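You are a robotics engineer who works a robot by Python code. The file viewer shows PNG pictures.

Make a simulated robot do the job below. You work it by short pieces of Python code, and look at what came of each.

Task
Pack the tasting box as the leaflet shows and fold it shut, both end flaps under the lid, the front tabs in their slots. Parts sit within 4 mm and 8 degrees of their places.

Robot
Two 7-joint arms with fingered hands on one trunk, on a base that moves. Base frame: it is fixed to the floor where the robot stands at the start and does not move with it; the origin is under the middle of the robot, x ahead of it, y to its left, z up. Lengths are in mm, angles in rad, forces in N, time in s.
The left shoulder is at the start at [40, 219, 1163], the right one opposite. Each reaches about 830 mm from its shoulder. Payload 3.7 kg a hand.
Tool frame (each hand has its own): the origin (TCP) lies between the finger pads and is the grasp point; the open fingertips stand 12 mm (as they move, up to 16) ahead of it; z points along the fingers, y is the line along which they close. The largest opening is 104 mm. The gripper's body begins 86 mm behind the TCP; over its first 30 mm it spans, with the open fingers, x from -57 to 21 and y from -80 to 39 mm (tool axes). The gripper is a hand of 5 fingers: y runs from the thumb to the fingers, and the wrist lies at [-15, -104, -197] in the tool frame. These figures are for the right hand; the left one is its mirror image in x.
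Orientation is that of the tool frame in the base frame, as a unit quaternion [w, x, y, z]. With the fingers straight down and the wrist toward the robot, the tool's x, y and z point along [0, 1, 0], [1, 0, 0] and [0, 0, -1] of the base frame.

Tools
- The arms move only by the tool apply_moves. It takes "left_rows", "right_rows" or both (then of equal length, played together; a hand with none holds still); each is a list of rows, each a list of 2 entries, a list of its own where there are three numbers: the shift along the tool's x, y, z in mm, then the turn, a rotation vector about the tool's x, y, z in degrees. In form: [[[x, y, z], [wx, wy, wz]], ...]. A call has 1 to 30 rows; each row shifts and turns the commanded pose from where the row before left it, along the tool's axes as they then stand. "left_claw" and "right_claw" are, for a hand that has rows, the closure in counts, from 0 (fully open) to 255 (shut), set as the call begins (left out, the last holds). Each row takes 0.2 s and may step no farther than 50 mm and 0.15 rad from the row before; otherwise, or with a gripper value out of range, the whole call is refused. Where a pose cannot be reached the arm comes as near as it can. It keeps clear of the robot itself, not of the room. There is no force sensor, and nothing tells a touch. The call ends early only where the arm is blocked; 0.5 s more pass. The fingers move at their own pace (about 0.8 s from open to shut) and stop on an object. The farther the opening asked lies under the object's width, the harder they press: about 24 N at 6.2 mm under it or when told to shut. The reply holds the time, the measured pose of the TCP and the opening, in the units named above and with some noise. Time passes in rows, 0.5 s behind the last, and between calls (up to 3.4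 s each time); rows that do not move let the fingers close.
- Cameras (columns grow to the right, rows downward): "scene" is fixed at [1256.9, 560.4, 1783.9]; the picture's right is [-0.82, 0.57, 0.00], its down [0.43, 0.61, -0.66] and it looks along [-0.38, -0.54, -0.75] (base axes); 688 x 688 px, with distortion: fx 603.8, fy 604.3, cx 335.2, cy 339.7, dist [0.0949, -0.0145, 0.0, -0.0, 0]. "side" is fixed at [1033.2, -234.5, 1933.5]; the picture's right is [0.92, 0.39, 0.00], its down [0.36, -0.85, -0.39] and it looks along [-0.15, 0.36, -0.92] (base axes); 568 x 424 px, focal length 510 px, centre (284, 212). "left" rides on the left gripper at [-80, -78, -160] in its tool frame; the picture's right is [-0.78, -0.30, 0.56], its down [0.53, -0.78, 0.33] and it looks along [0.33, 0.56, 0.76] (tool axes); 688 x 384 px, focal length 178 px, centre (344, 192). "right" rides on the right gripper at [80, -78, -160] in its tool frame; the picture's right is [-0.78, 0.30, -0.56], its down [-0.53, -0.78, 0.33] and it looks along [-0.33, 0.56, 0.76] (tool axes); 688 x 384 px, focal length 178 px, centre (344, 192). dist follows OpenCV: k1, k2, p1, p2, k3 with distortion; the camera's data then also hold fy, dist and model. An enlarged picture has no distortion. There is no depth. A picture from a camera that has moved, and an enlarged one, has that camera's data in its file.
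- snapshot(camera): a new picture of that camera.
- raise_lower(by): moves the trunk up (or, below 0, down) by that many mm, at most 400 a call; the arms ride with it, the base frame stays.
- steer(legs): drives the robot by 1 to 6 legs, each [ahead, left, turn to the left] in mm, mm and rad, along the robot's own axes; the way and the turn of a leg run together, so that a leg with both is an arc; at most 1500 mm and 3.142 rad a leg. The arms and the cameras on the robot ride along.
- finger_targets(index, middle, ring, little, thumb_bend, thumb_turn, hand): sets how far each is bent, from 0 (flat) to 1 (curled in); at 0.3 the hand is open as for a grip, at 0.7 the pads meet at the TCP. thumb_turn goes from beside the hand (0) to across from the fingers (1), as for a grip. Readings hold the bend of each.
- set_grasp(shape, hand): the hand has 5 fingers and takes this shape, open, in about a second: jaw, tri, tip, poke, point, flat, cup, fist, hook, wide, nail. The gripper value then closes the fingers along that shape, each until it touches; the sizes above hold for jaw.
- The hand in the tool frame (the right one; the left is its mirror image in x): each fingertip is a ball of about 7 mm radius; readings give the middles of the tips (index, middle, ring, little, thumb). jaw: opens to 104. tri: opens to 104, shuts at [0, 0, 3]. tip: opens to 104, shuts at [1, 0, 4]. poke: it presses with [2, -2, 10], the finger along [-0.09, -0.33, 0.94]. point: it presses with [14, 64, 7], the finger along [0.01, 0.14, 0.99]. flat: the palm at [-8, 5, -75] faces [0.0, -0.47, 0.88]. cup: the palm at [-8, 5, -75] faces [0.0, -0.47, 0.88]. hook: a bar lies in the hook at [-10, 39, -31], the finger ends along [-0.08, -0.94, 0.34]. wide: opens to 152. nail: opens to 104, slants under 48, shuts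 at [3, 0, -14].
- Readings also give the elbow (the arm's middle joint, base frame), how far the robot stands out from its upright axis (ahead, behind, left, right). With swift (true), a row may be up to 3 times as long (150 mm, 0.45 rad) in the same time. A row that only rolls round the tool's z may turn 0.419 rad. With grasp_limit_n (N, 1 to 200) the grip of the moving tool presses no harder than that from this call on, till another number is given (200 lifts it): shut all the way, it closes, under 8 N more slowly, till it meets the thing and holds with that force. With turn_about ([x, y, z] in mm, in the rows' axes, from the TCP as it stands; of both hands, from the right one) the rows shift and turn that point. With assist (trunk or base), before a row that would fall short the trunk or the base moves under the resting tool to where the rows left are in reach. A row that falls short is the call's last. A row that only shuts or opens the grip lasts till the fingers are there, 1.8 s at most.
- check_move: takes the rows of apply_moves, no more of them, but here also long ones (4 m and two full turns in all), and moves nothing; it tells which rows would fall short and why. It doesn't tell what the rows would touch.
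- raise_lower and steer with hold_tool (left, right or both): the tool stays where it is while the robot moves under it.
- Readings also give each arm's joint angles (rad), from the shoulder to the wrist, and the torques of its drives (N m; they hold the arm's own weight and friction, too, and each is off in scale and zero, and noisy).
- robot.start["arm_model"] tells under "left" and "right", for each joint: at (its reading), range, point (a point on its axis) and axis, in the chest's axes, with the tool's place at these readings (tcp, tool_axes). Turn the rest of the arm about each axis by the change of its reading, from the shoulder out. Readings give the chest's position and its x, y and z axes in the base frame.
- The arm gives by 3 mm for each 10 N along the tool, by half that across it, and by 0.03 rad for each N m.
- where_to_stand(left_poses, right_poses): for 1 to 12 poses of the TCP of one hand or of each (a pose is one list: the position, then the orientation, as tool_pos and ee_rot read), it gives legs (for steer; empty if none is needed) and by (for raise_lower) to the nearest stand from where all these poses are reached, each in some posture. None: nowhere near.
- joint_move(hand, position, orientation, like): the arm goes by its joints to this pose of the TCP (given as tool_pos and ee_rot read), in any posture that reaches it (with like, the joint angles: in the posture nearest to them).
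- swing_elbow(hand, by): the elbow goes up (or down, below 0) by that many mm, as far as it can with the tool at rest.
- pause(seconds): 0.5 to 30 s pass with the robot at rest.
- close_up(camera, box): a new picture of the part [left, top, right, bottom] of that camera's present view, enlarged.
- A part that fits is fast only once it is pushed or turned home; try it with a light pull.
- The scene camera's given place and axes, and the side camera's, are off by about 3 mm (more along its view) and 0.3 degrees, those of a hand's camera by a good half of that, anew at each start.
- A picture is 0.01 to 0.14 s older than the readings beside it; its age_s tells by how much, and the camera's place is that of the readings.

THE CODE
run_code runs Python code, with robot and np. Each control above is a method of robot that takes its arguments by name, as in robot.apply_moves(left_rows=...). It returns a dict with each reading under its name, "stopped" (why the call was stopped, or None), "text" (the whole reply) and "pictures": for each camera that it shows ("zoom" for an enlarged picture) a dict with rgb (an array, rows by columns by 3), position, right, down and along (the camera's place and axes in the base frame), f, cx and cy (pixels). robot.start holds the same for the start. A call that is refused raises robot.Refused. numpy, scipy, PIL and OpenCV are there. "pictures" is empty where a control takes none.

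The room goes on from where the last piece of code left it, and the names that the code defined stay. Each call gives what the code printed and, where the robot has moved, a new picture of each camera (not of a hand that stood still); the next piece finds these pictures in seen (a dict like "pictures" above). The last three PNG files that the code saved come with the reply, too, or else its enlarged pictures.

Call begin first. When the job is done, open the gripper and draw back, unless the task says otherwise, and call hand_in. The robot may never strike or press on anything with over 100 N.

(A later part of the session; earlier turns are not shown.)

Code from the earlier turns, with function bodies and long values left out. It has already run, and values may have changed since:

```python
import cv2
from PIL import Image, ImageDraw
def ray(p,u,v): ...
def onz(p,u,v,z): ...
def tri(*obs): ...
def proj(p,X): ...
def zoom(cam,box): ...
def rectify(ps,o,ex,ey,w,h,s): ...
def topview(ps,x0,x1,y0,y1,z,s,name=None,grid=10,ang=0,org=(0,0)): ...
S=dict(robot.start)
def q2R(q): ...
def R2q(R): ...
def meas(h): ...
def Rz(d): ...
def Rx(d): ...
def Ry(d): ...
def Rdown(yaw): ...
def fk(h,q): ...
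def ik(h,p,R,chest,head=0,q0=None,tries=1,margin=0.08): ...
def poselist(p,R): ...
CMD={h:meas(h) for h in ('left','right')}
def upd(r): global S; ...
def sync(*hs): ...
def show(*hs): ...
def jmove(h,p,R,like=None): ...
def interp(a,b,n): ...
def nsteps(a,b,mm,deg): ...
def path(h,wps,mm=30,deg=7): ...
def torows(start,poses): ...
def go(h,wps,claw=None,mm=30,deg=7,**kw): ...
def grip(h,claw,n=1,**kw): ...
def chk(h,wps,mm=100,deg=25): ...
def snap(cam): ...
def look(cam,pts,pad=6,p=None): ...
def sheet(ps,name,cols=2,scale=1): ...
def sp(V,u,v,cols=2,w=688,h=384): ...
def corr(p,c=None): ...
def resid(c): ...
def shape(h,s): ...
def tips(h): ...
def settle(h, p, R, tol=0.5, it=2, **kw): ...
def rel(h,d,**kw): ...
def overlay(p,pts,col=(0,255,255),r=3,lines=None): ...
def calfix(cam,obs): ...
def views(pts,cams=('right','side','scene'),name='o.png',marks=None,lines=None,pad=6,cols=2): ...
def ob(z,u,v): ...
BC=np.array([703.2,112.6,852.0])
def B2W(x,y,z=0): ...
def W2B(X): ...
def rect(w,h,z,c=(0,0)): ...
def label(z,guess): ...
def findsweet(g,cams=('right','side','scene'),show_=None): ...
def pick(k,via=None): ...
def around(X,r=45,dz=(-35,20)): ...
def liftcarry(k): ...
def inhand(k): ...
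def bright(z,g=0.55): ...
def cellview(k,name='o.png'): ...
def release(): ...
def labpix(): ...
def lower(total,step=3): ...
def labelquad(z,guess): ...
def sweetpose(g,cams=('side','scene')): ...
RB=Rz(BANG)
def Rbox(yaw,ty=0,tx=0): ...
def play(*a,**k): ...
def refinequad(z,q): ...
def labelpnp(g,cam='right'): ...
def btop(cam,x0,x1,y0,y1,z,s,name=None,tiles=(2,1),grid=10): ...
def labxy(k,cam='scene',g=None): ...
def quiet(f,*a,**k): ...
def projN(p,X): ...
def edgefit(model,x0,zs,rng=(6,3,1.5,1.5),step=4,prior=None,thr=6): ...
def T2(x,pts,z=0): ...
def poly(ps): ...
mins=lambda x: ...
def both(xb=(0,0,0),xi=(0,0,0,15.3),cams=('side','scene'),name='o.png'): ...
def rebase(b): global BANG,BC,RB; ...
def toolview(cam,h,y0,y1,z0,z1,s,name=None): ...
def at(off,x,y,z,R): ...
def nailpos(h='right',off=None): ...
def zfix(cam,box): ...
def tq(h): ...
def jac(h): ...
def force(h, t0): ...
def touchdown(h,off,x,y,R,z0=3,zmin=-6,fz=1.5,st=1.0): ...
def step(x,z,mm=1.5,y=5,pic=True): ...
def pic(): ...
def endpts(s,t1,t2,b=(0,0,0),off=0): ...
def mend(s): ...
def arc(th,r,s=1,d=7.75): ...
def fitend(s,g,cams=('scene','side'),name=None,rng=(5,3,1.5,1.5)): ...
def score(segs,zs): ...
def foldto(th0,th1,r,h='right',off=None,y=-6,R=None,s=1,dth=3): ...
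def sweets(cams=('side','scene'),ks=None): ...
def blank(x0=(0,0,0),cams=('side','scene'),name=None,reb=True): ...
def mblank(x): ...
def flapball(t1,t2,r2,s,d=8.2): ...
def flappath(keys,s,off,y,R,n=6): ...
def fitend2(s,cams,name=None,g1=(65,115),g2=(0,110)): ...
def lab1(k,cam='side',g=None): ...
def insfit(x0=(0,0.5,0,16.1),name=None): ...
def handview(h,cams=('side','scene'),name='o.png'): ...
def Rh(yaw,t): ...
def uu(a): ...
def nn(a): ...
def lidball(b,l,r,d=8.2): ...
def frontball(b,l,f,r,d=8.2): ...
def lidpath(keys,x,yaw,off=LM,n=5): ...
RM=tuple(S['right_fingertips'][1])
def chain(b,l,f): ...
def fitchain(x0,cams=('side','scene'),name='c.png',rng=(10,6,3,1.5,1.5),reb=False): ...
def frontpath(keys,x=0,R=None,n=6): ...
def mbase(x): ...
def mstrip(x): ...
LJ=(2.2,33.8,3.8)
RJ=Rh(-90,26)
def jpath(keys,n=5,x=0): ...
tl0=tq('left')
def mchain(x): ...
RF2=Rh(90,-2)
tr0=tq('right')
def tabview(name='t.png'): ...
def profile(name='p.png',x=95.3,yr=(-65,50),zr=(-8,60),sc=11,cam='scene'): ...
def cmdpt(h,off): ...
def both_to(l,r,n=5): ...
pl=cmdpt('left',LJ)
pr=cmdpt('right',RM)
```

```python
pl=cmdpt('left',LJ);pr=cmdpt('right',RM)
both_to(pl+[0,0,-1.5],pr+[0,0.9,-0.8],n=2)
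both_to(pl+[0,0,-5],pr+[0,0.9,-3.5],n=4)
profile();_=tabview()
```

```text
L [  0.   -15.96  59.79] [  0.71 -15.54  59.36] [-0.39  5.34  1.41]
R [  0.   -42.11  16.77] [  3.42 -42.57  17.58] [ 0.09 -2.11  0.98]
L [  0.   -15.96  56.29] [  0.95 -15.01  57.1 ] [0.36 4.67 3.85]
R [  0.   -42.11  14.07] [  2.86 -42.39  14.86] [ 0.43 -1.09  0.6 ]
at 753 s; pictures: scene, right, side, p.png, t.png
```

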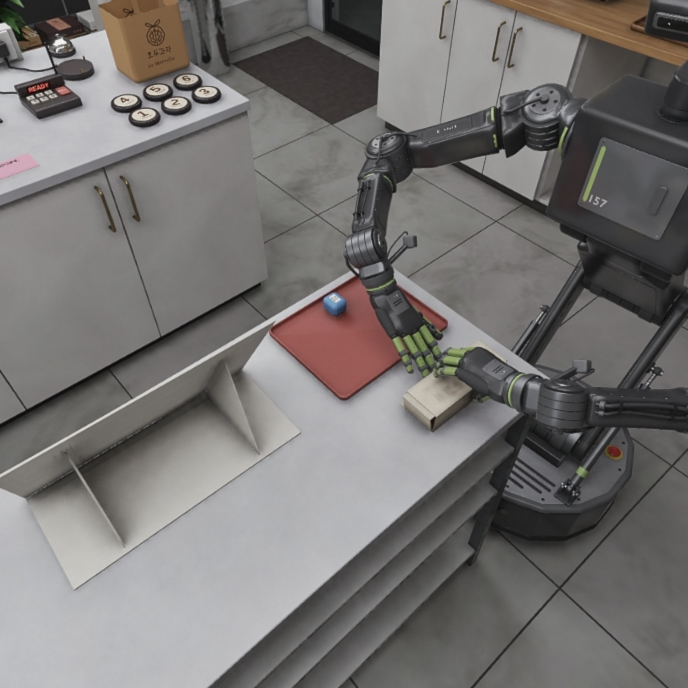

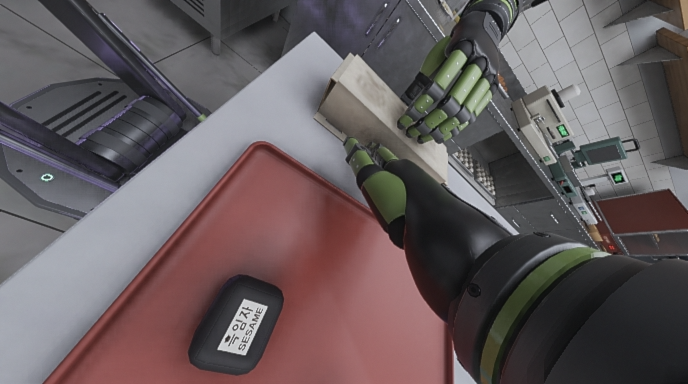

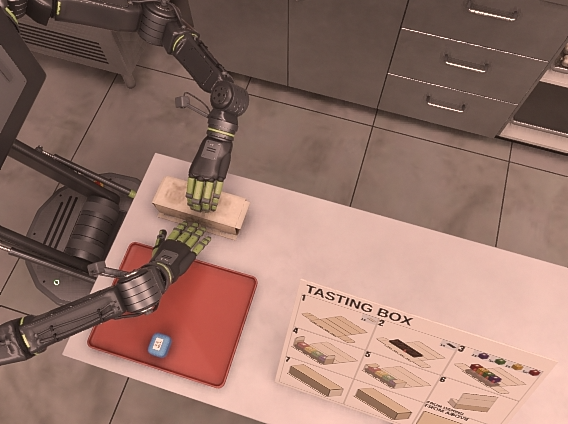

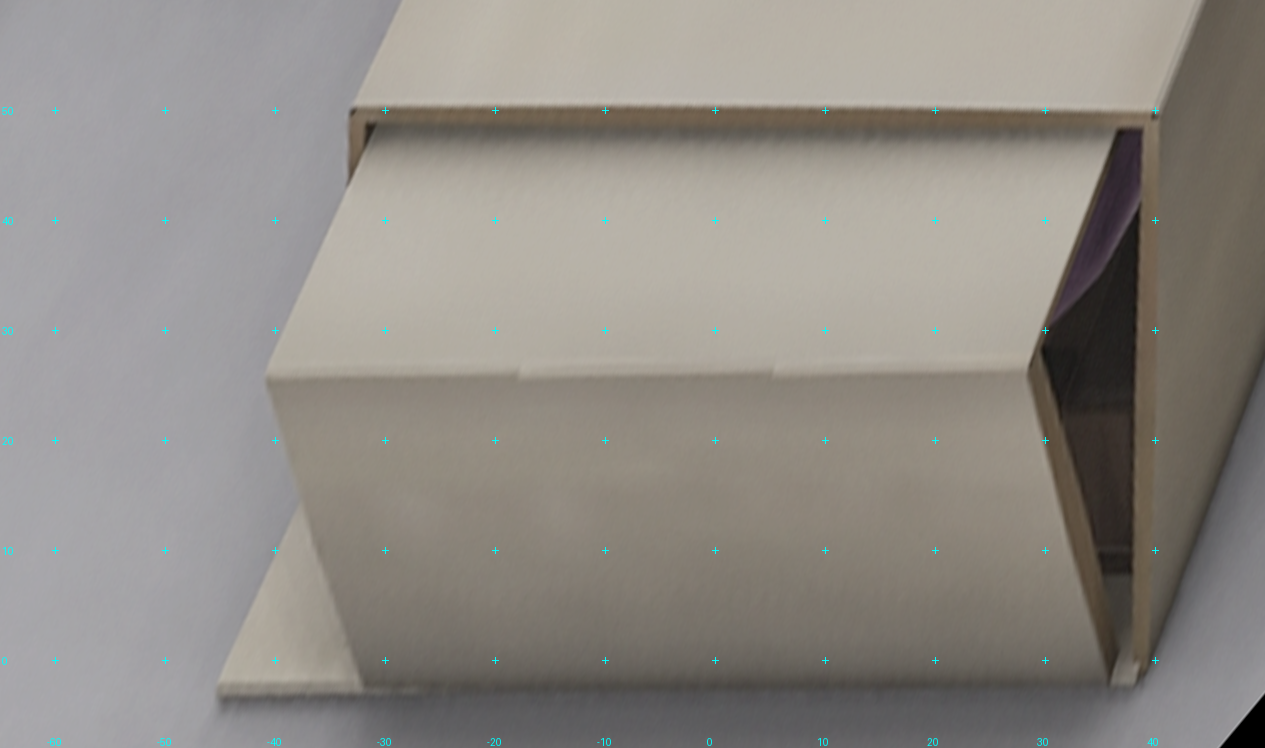

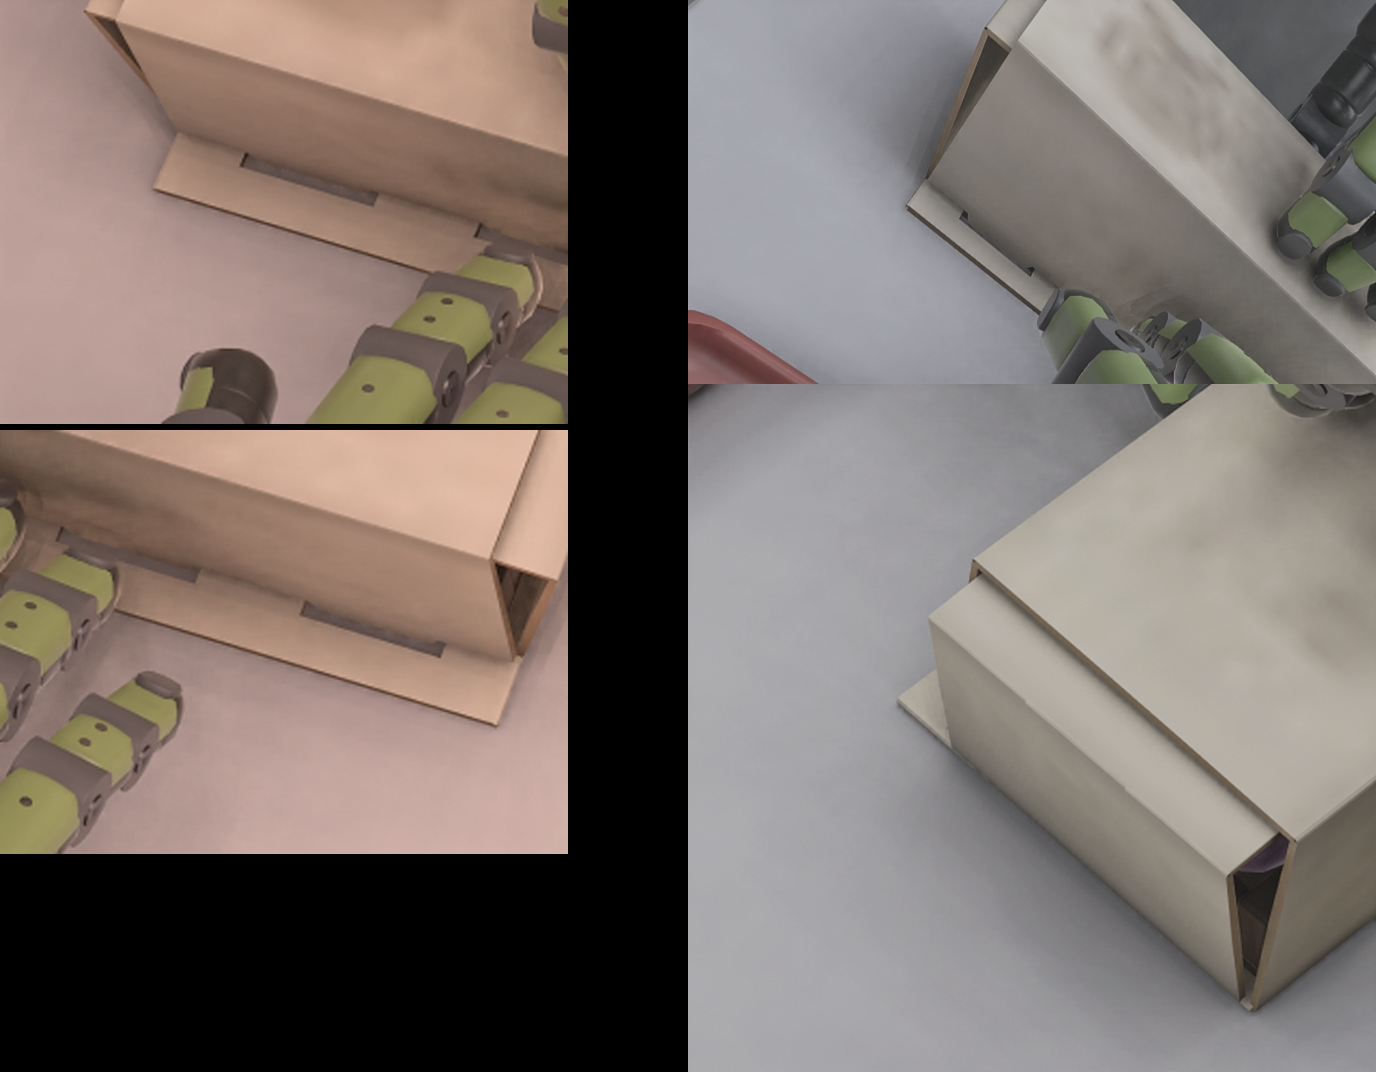

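```python
pl=cmdpt('left',LJ);pr=cmdpt('right',RM)
both_to(pl+[0,0,-0.5],pr+[0,-2.2,-0.8],n=4)
profile();_=tabview()
```

```text
L [  0.   -15.96  55.79] [  0.27 -17.32  58.44] [-0.7   3.62  4.59]
R [  0.   -44.31  13.27] [  2.12 -43.26  12.15] [ 0.38 -1.59 -1.96]
at 755 s; pictures: scene, side, p.png, t.png
```

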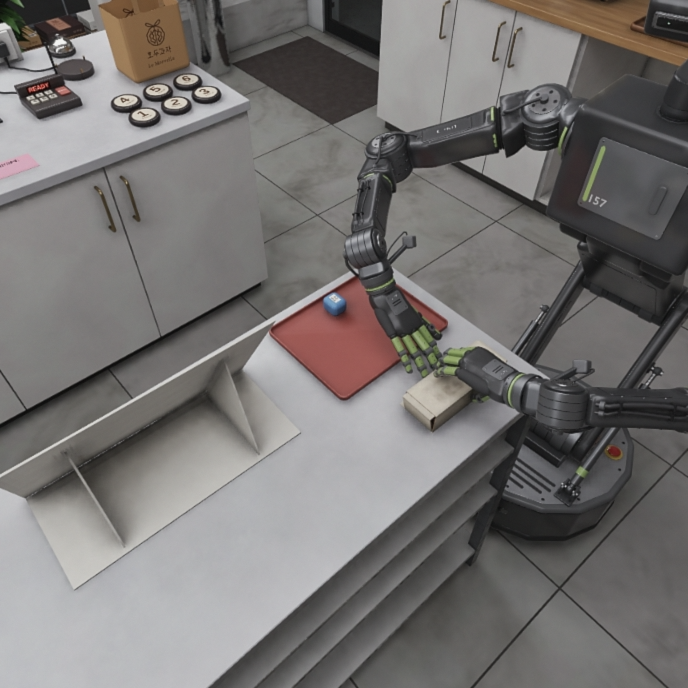

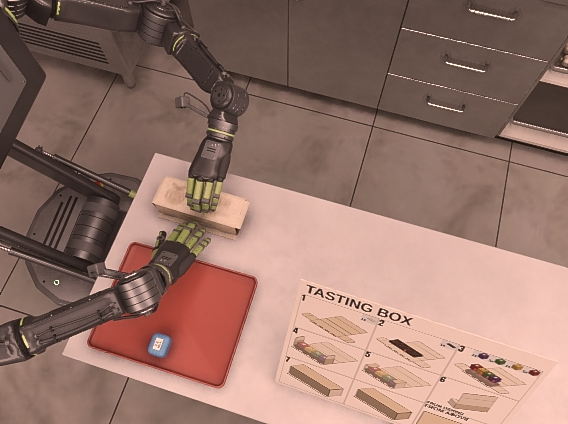

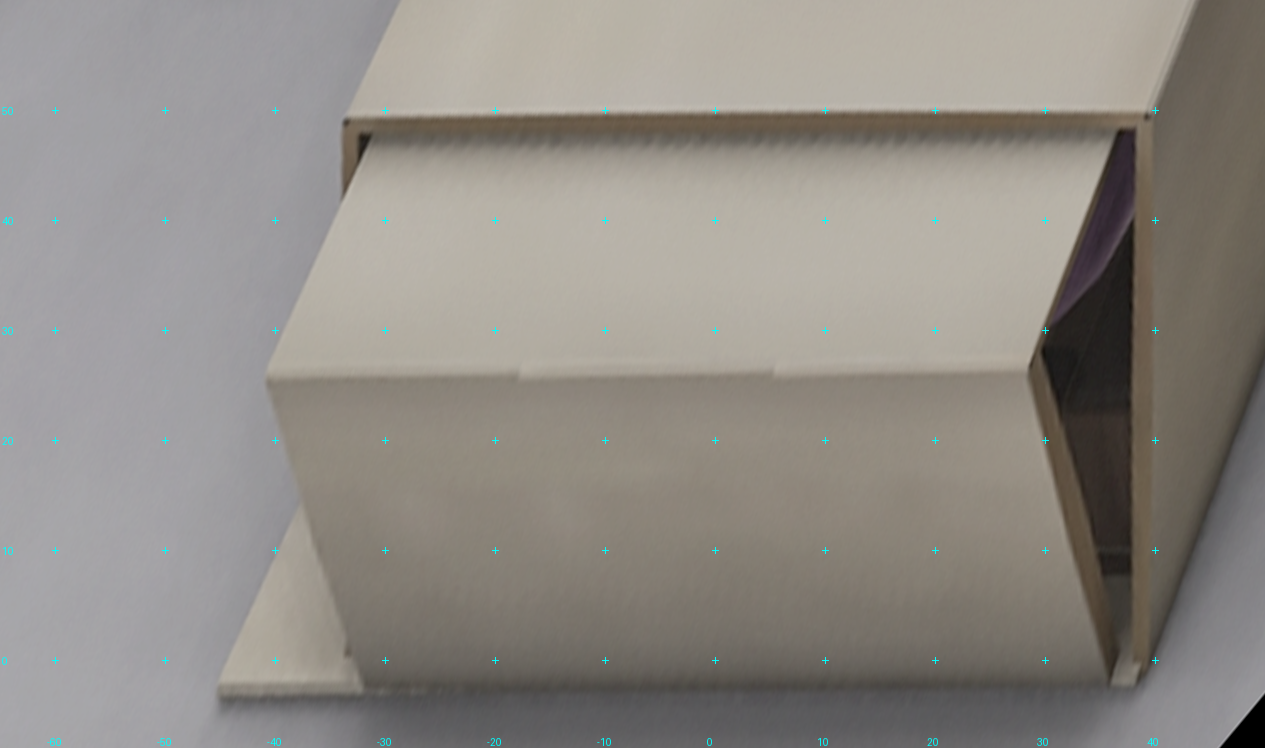

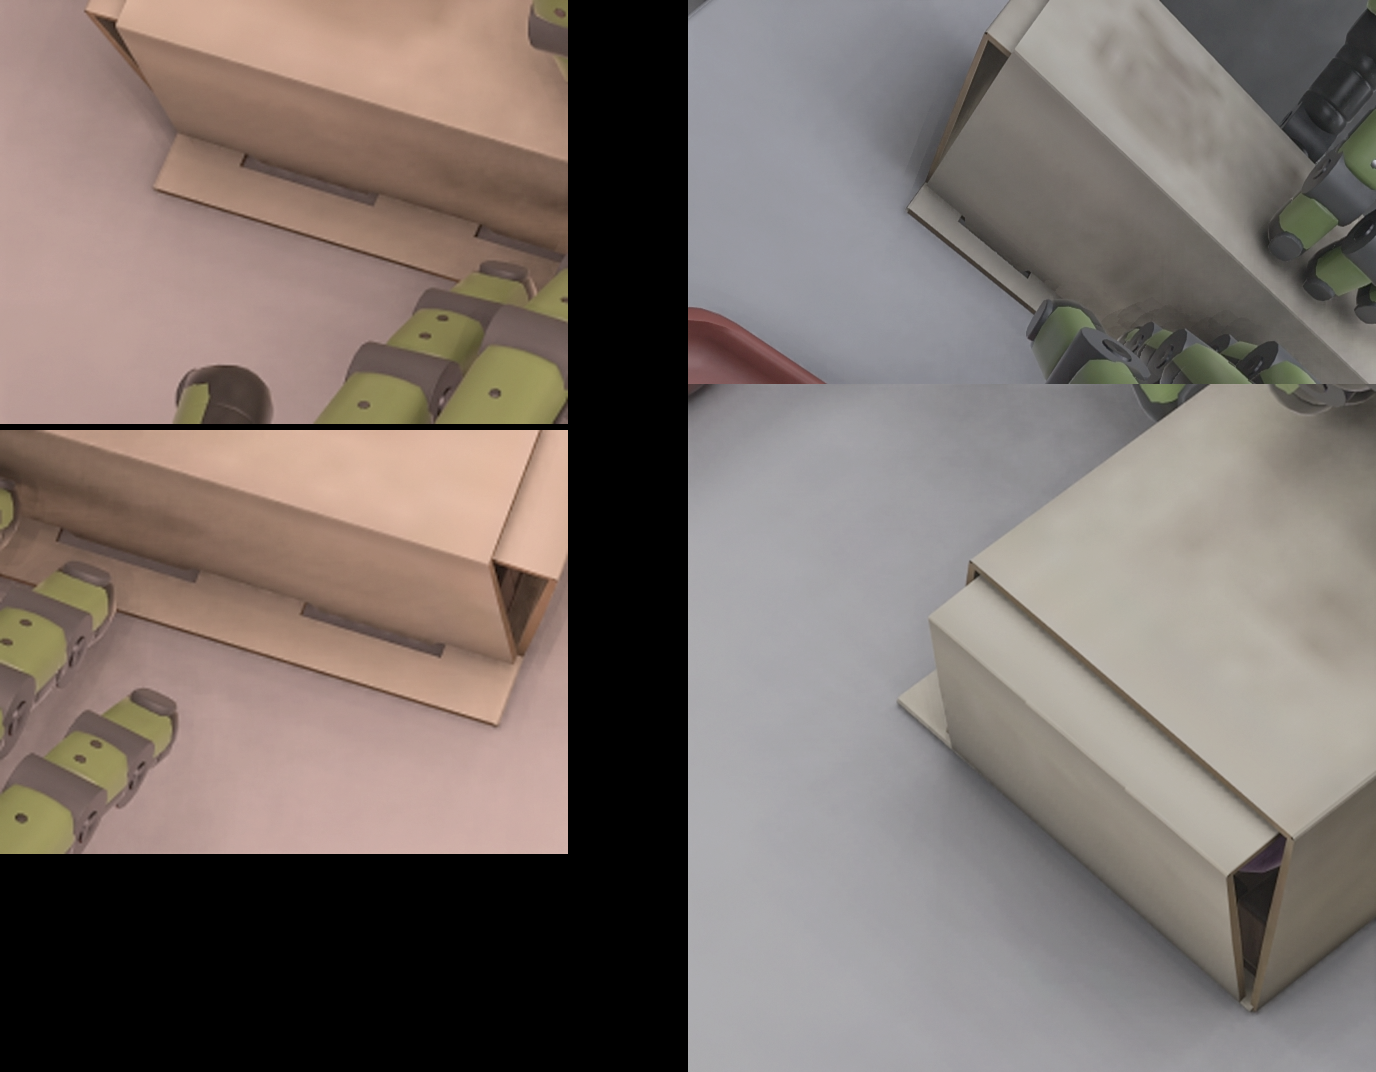

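```python
pl=cmdpt('left',LJ);pr=cmdpt('right',RM)
both_to(pl+[0,0.5,-1],pr+[0,-5,0],n=6)
profile('p0.png')
go('right',[at(RM,0,-62,16,RF2)+(5,),at(RM,10,-95,45,RF2)+(12,)])
print(force('left',tl0))
profile();_=tabview()
```

```text
L [  0.   -15.46  54.79] [  0.99 -17.19  57.33] [-0.1   2.77  3.77]
R [  0.   -49.31  13.27] [  2.1  -48.07  15.38] [ 0.16 -0.31  0.18]
[0.51 2.46 4.58]
at 758 s; pictures: scene, right, side, p0.png, p.png, t.png
```

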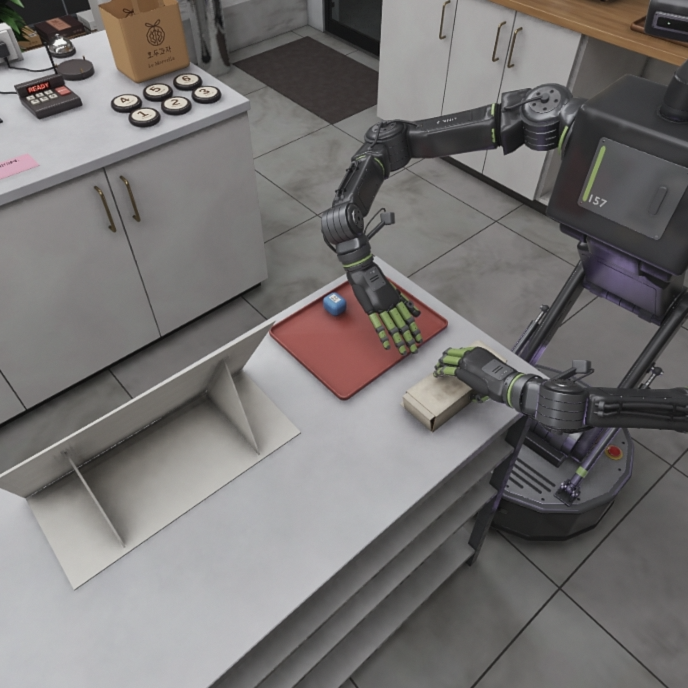

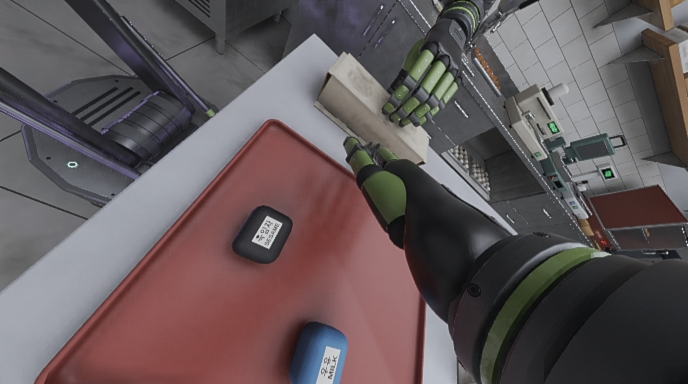

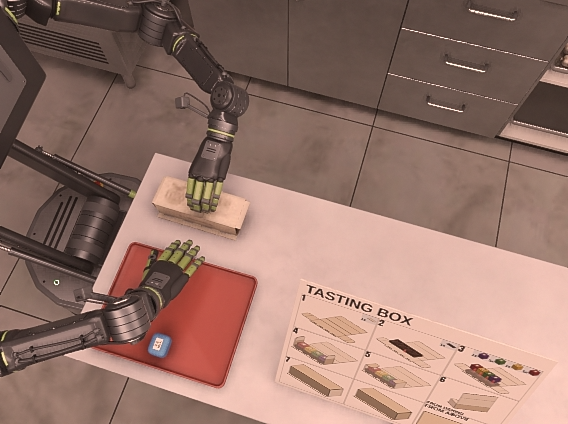

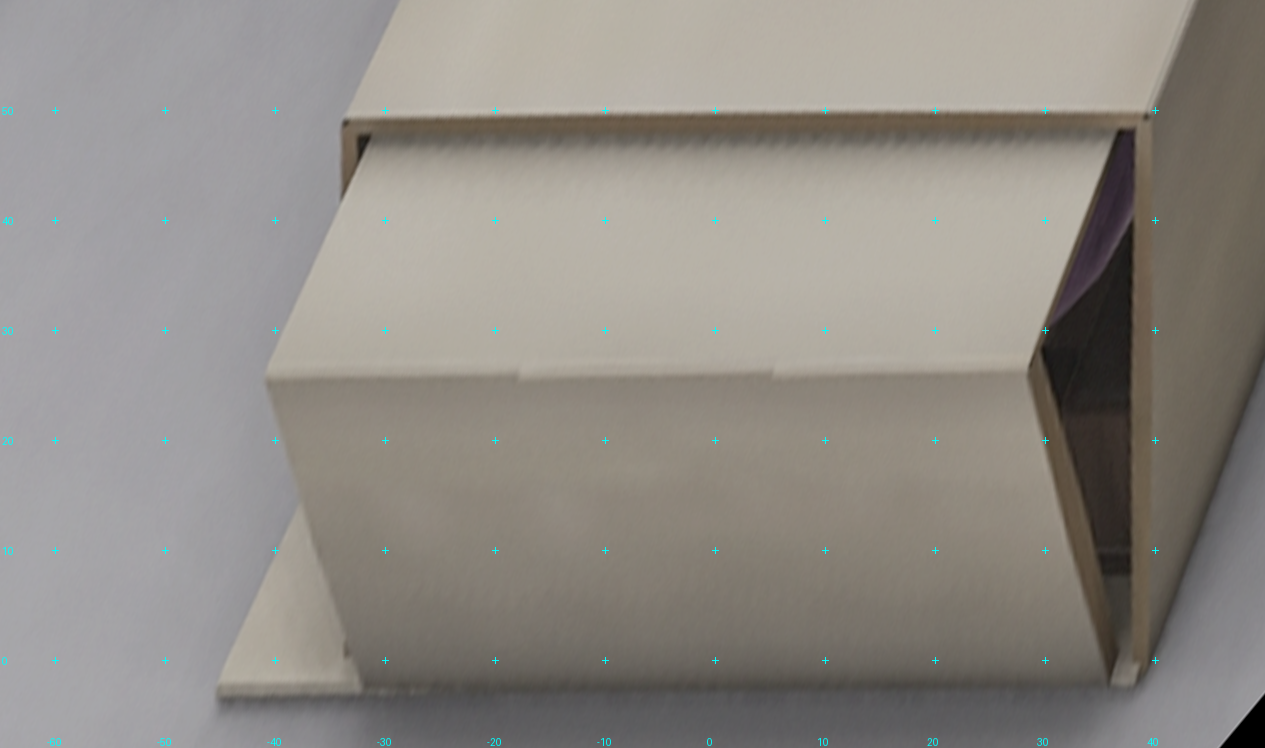

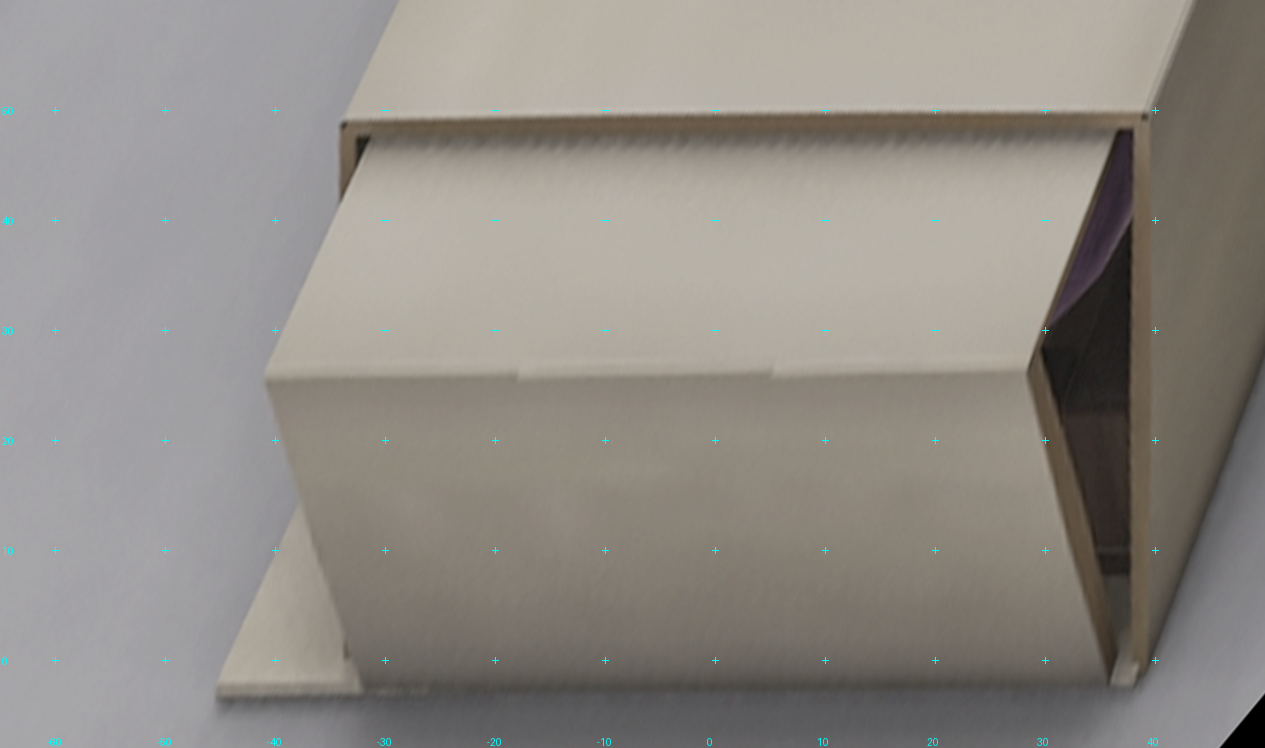

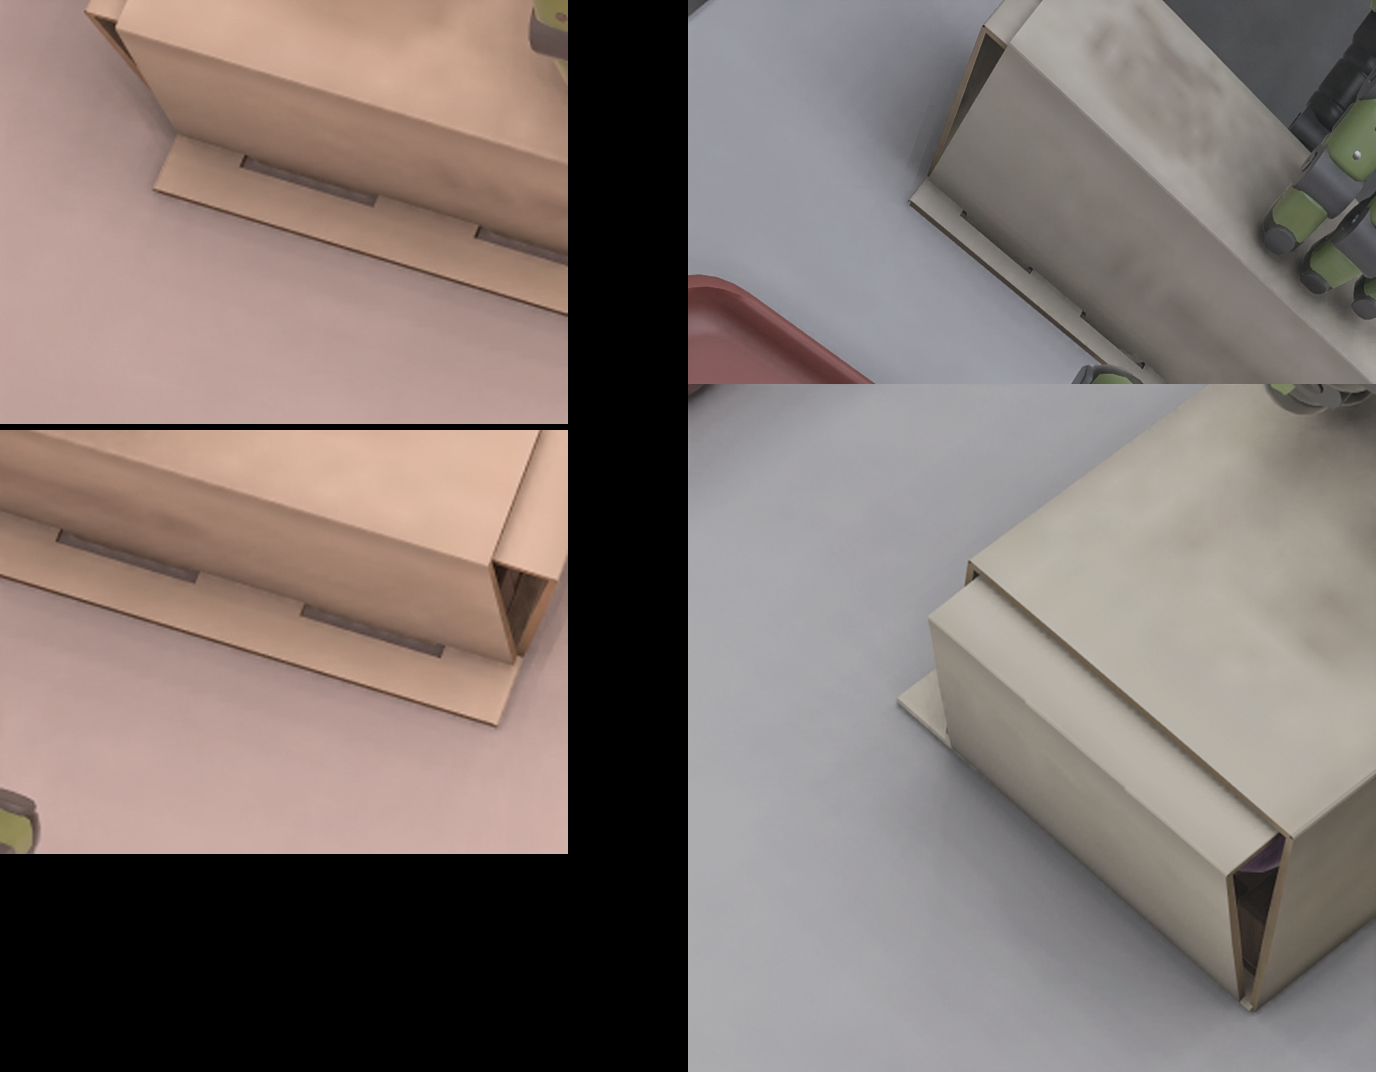

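```python
pl=cmdpt('left',LJ)
go('left',[at(LJ,*(pl+[0,1.5,-4]),RJ)+(1,)]);print(force('left',tl0),nailpos('left',LJ))
profile('p0.png')
go('left',[at(LJ,*(pl+[0,2.5,3]),RJ)+(1,),at(LJ,*(pl+[0,4,8]),RJ)+(1,)]);print(force('left',tl0),nailpos('left',LJ))
profile();_=tabview()
```

```text
[-0.58  2.89 10.56] [  0.05 -15.79  57.08]
[ 0.14  1.19 -0.07] [  0.08 -13.03  60.88]
at 763 s; pictures: scene, left, side, p0.png, p.png, t.png
```

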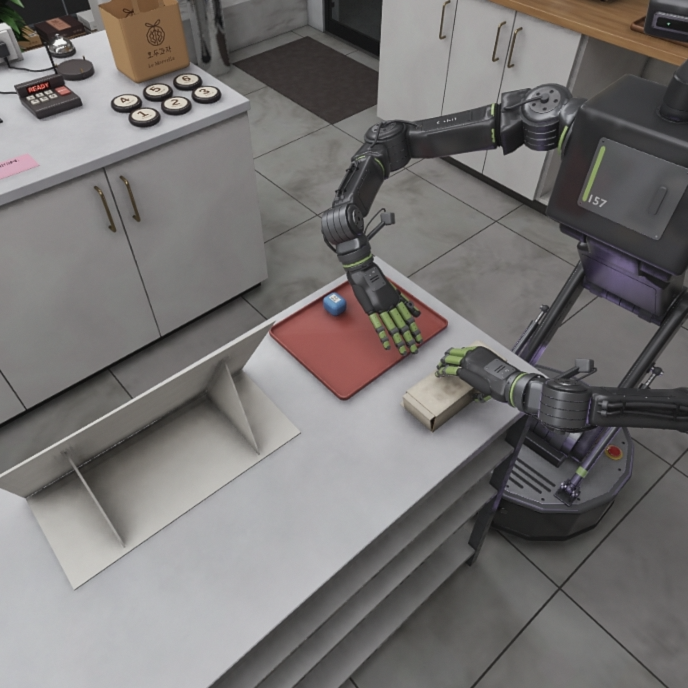

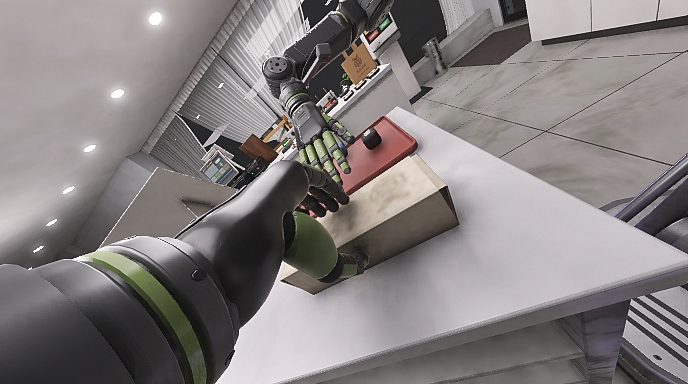

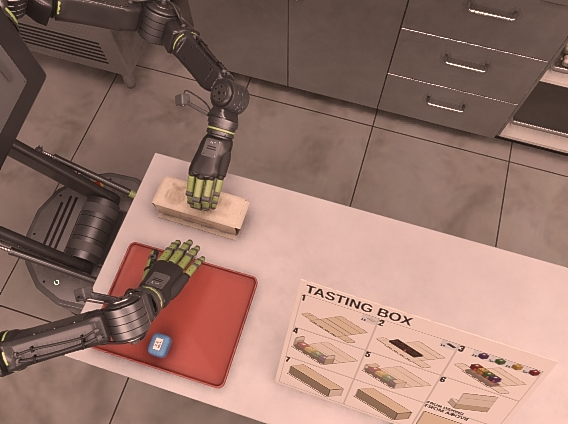

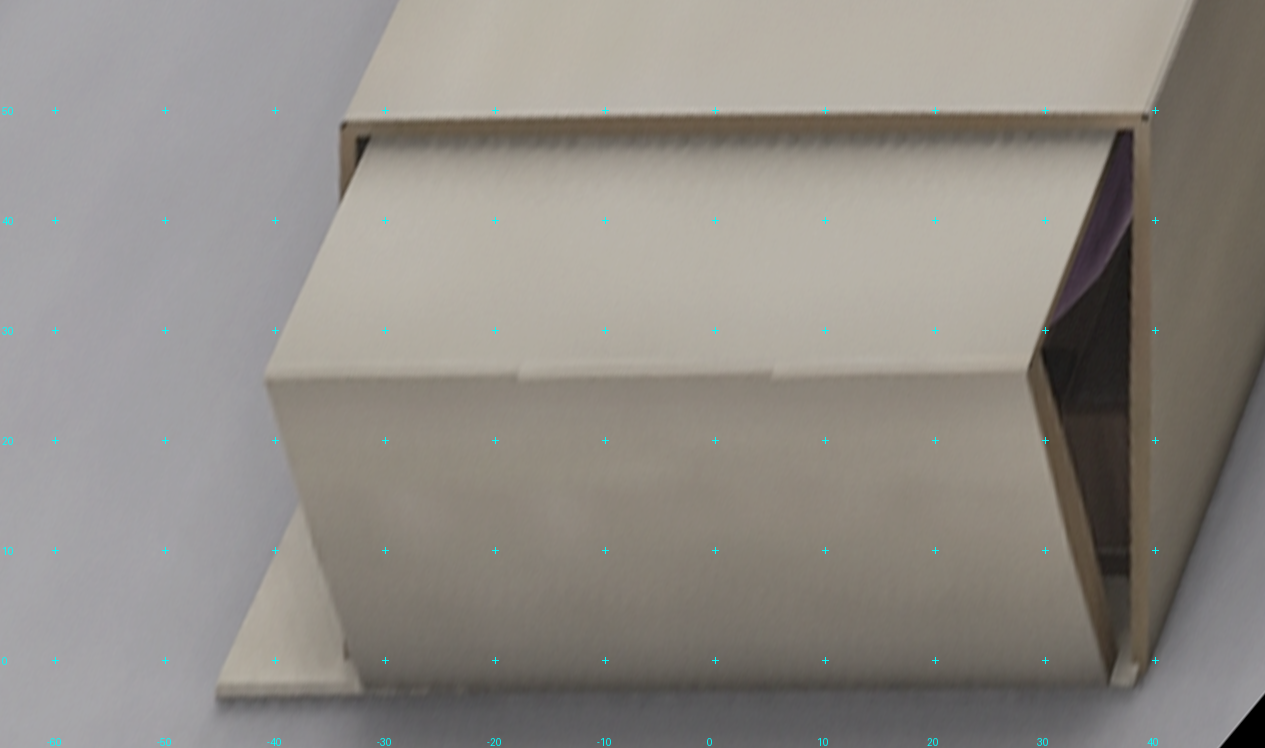

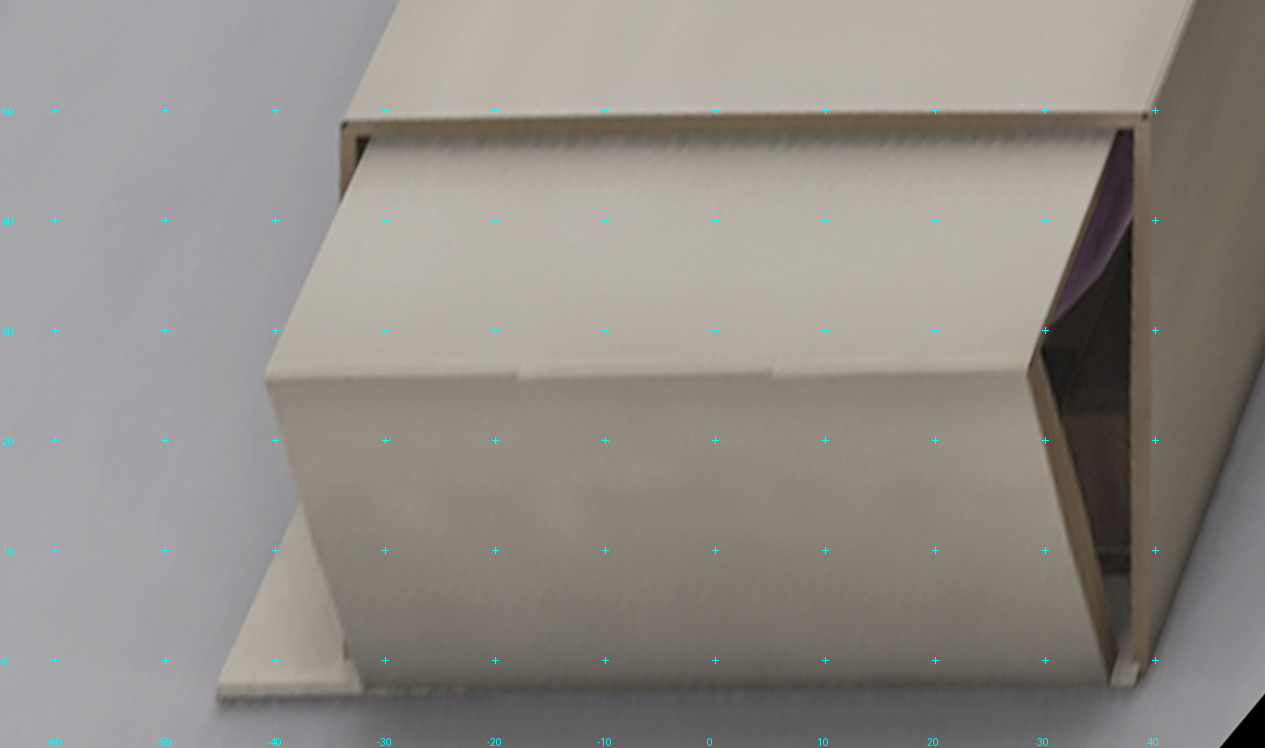

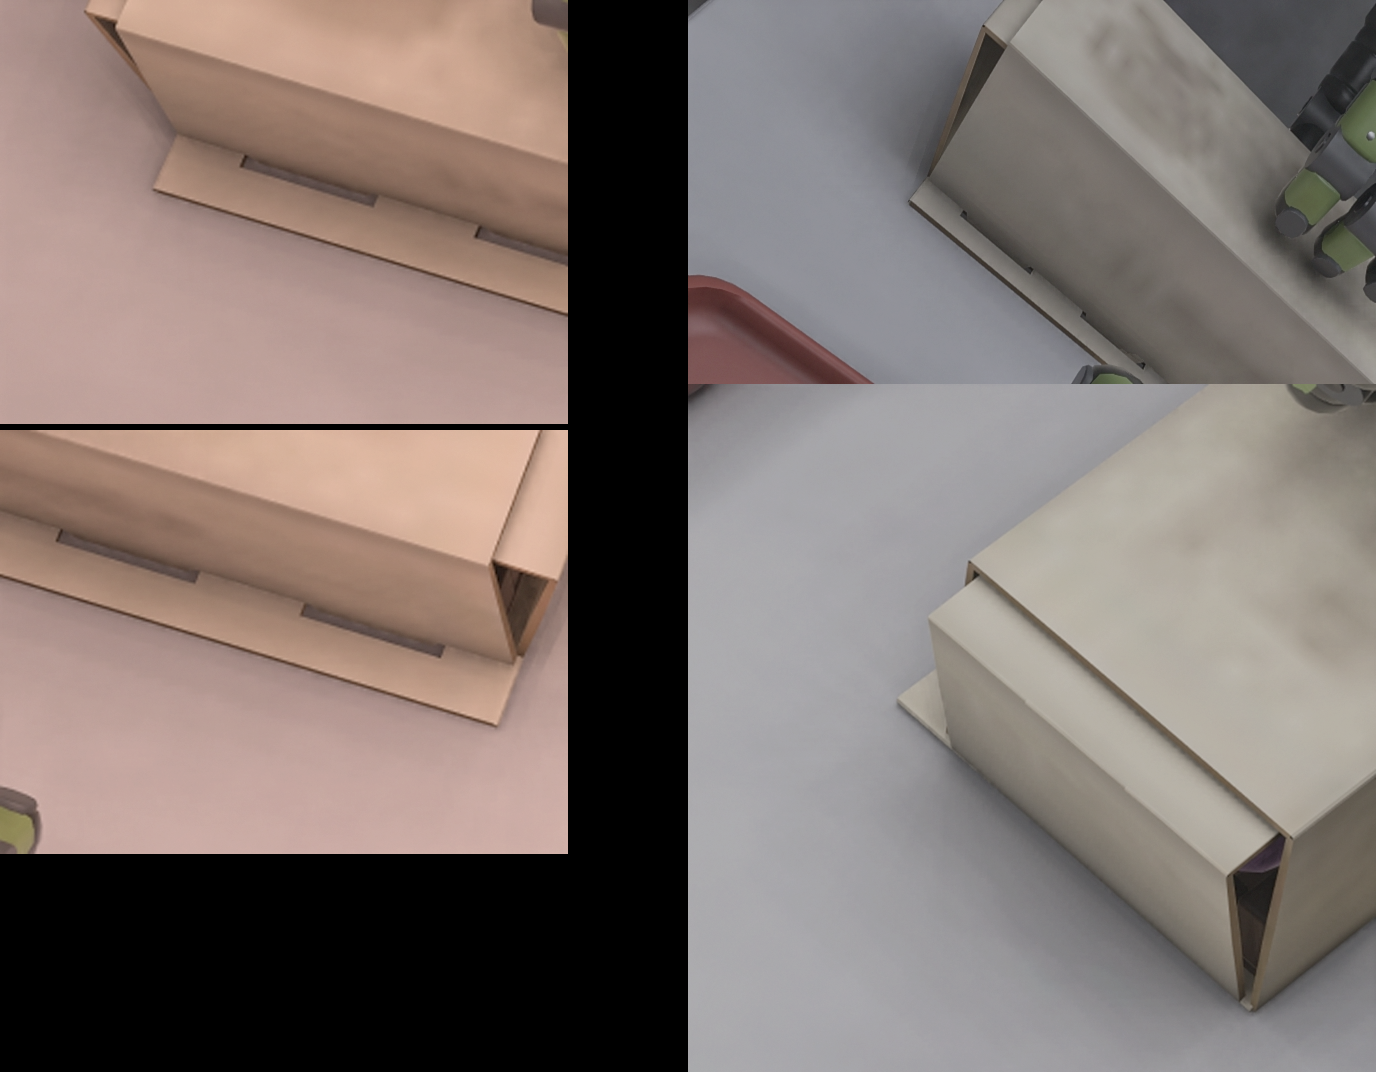

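```python
pl=cmdpt('left',LJ)
go('left',[at(LJ,*(pl+[0,8,15]),RJ)+(5,),at(LJ,-20,60,140,RJ)+(20,),at(LJ,-110,130,170,RJ)+(30,)])
shape('left','poke');upd(robot.pause(seconds=1));print(S['left_fingertips'])
go('right',[at(RM,0,-130,70,RF2)+(15,)])
def mclosed(x):
    return mstrip(x)[:3]+[s for i,s in enumerate(mstrip(x)[3:]) if i%4==0]+poly(T2(x[:3],[(95.3,-36,50),(95.3,36.5,50),(-95.3,36.5,50),(-95.3,-36,50)]))
def fitclosed(x0=(0,1.5,0),name='c.png'):
    zs=[look(c,[B2W(x,y,z) for x in(-112,112) for y in(-50,45) for z in(0,52)],2) for c in('side','scene')]
    b,e=edgefit(mclosed,x0,zs,rng=(2.5,1.5,1));print(b,e);rebase(b)
    def walls(t): return [[B2W(s*(95.3+47.4*np.cos(np.radians(a))*k+.75),y,-.75+47.4*k*np.sin(np.radians(a))) for k,y in[(0,-34),(1,-34),(1,34),(0,34)]] for s,a in zip((-1,1),t)]
    mw=lambda t:[s for w in walls(t) for s in poly(w)]
    best=max((edgefit(mw,t0,zs,rng=(3,1.5,1))[::-1] for t0 in[(78,76),(84,82),(90,88)]),key=lambda q:q[0]);print('walls near, far',best)
    sheet([overlay(bright(z,.8),[],lines=[list(s) for s in mclosed((0,0,0))]+walls(best[1])) for z in zs],name)
fitclosed()
```

```text
[[-2.2, -0.9, 4.0], [9.0, -4.0, -47.7], [25.1, -7.1, -55.0], [36.8, -8.1, -61.4], [-6.2, -2.6, -41.1]]
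[0.21 2.66 0.16] 0.99
box frame [678.2  114.19 852.  ] 5.557576862529109
walls near, far (0.88, array([81.78, 77.53]))
at 769 s; pictures: scene, right, left, side, c.png
```

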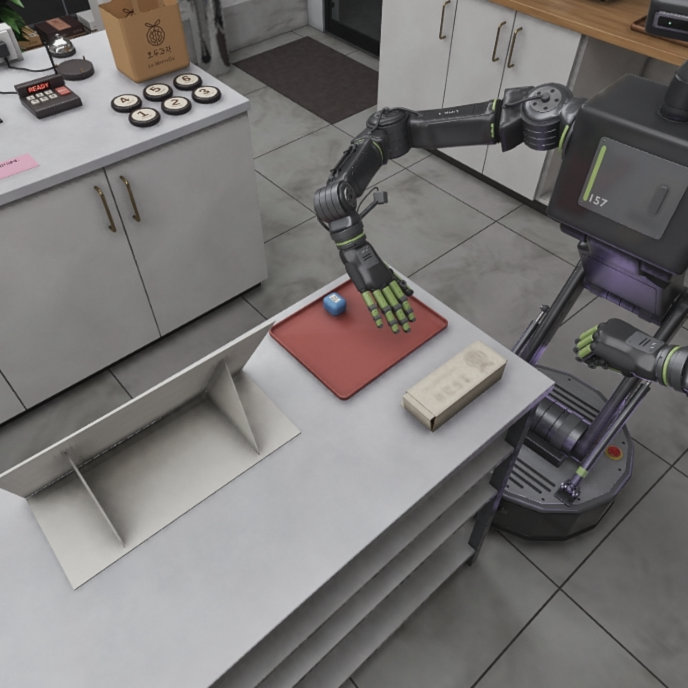

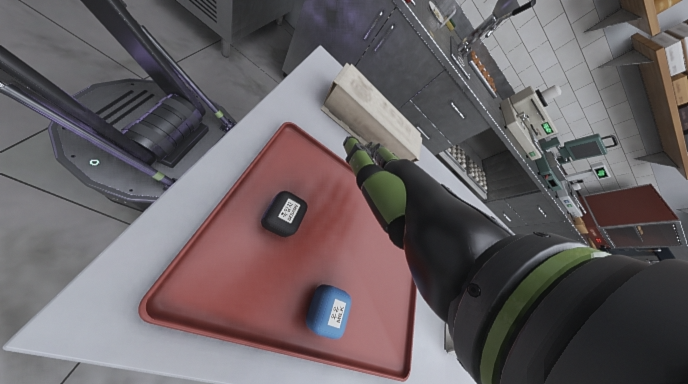

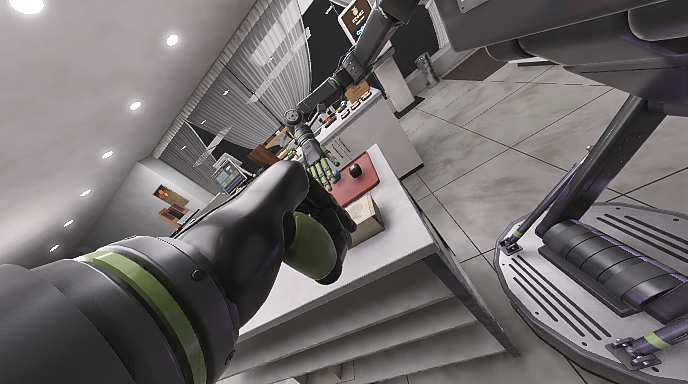

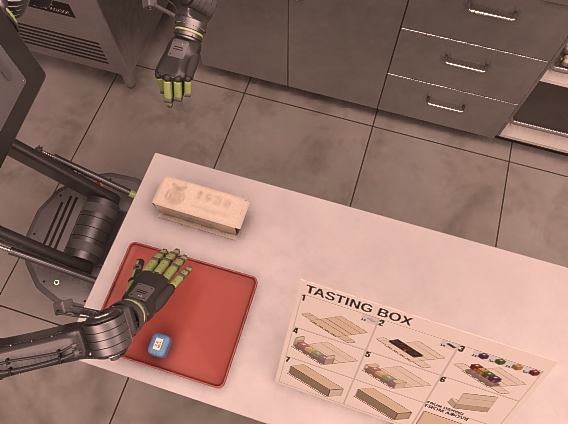

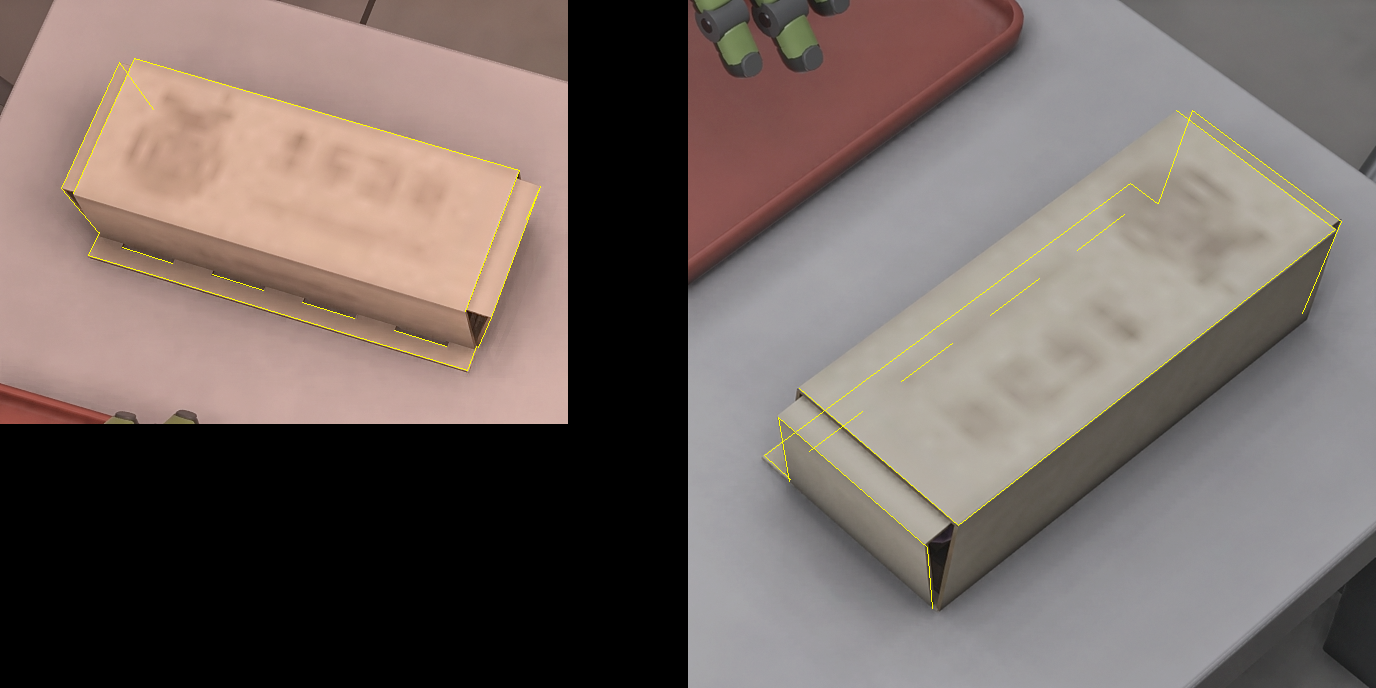

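```python
LT=(-2.4,0,3.3)
RF=Rh(90,8)
Rfar=Rbox(-30,12,0);Rnear=Rbox(-90,-22,-30)
fd=np.array([0.09,-0.33,0.94])
for R_ in(Rfar,Rnear): print('lean',RB.T@R_@-fd,'thumb',RB.T@R_@(np.array([-6,-35,-33])-LT))
chk('left',[at(LT,20,110,150,Rfar),at(LT,125,30,130,Rfar),at(LT,125,0,90,Rfar),at(LT,120,0,30,Rfar),at(LT,98,0,30,Rfar)])
chk('left',[at(LT,-120,60,130,Rnear),at(LT,-122,0,90,Rnear),at(LT,-118,0,30,Rnear),at(LT,-98,0,30,Rnear)])
go('right',[at(RM,-25,-60,85,RF)+(20,),at(RM,-25,0,75,RF)+(15,),at(RM,-25,0,62,RF)+(5,)])
tr0=tq('right')
for z in (57,54,51.5,49.5,47.5):
    go('right',[at(RM,-25,0,z,RF)+(2,)]);f=force('right',tr0);print(z,f)
    if f[2]>5: break
```

```text
lean [ 0.43 -0.24  0.87] thumb [-23.86  14.38  42.18]
lean [-0.45  0.18  0.87] thumb [-8.56 48.46 11.57]
every row is in reach
left fingertips at the last pose, as now bent (base frame): [[776.0, 123.0, 880.0], [788.0, 135.0, 929.0], [793.0, 151.0, 935.0], [798.0, 163.0, 940.0], [781.0, 121.0, 924.0]]
every row is in reach
left fingertips at the last pose, as now bent (base frame): [[581.0, 105.0, 879.0], [573.0, 131.0, 922.0], [585.0, 139.0, 933.0], [594.0, 144.0, 942.0], [561.0, 126.0, 912.0]]
57 [-0.34 -0.34  0.5 ]
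54 [-0.54  0.14  0.58]
51.5 [0.21 0.14 2.46]
49.5 [-0.06  1.    2.85]
47.5 [0.04 0.8  4.91]
at 777 s; pictures: scene, right, side
```

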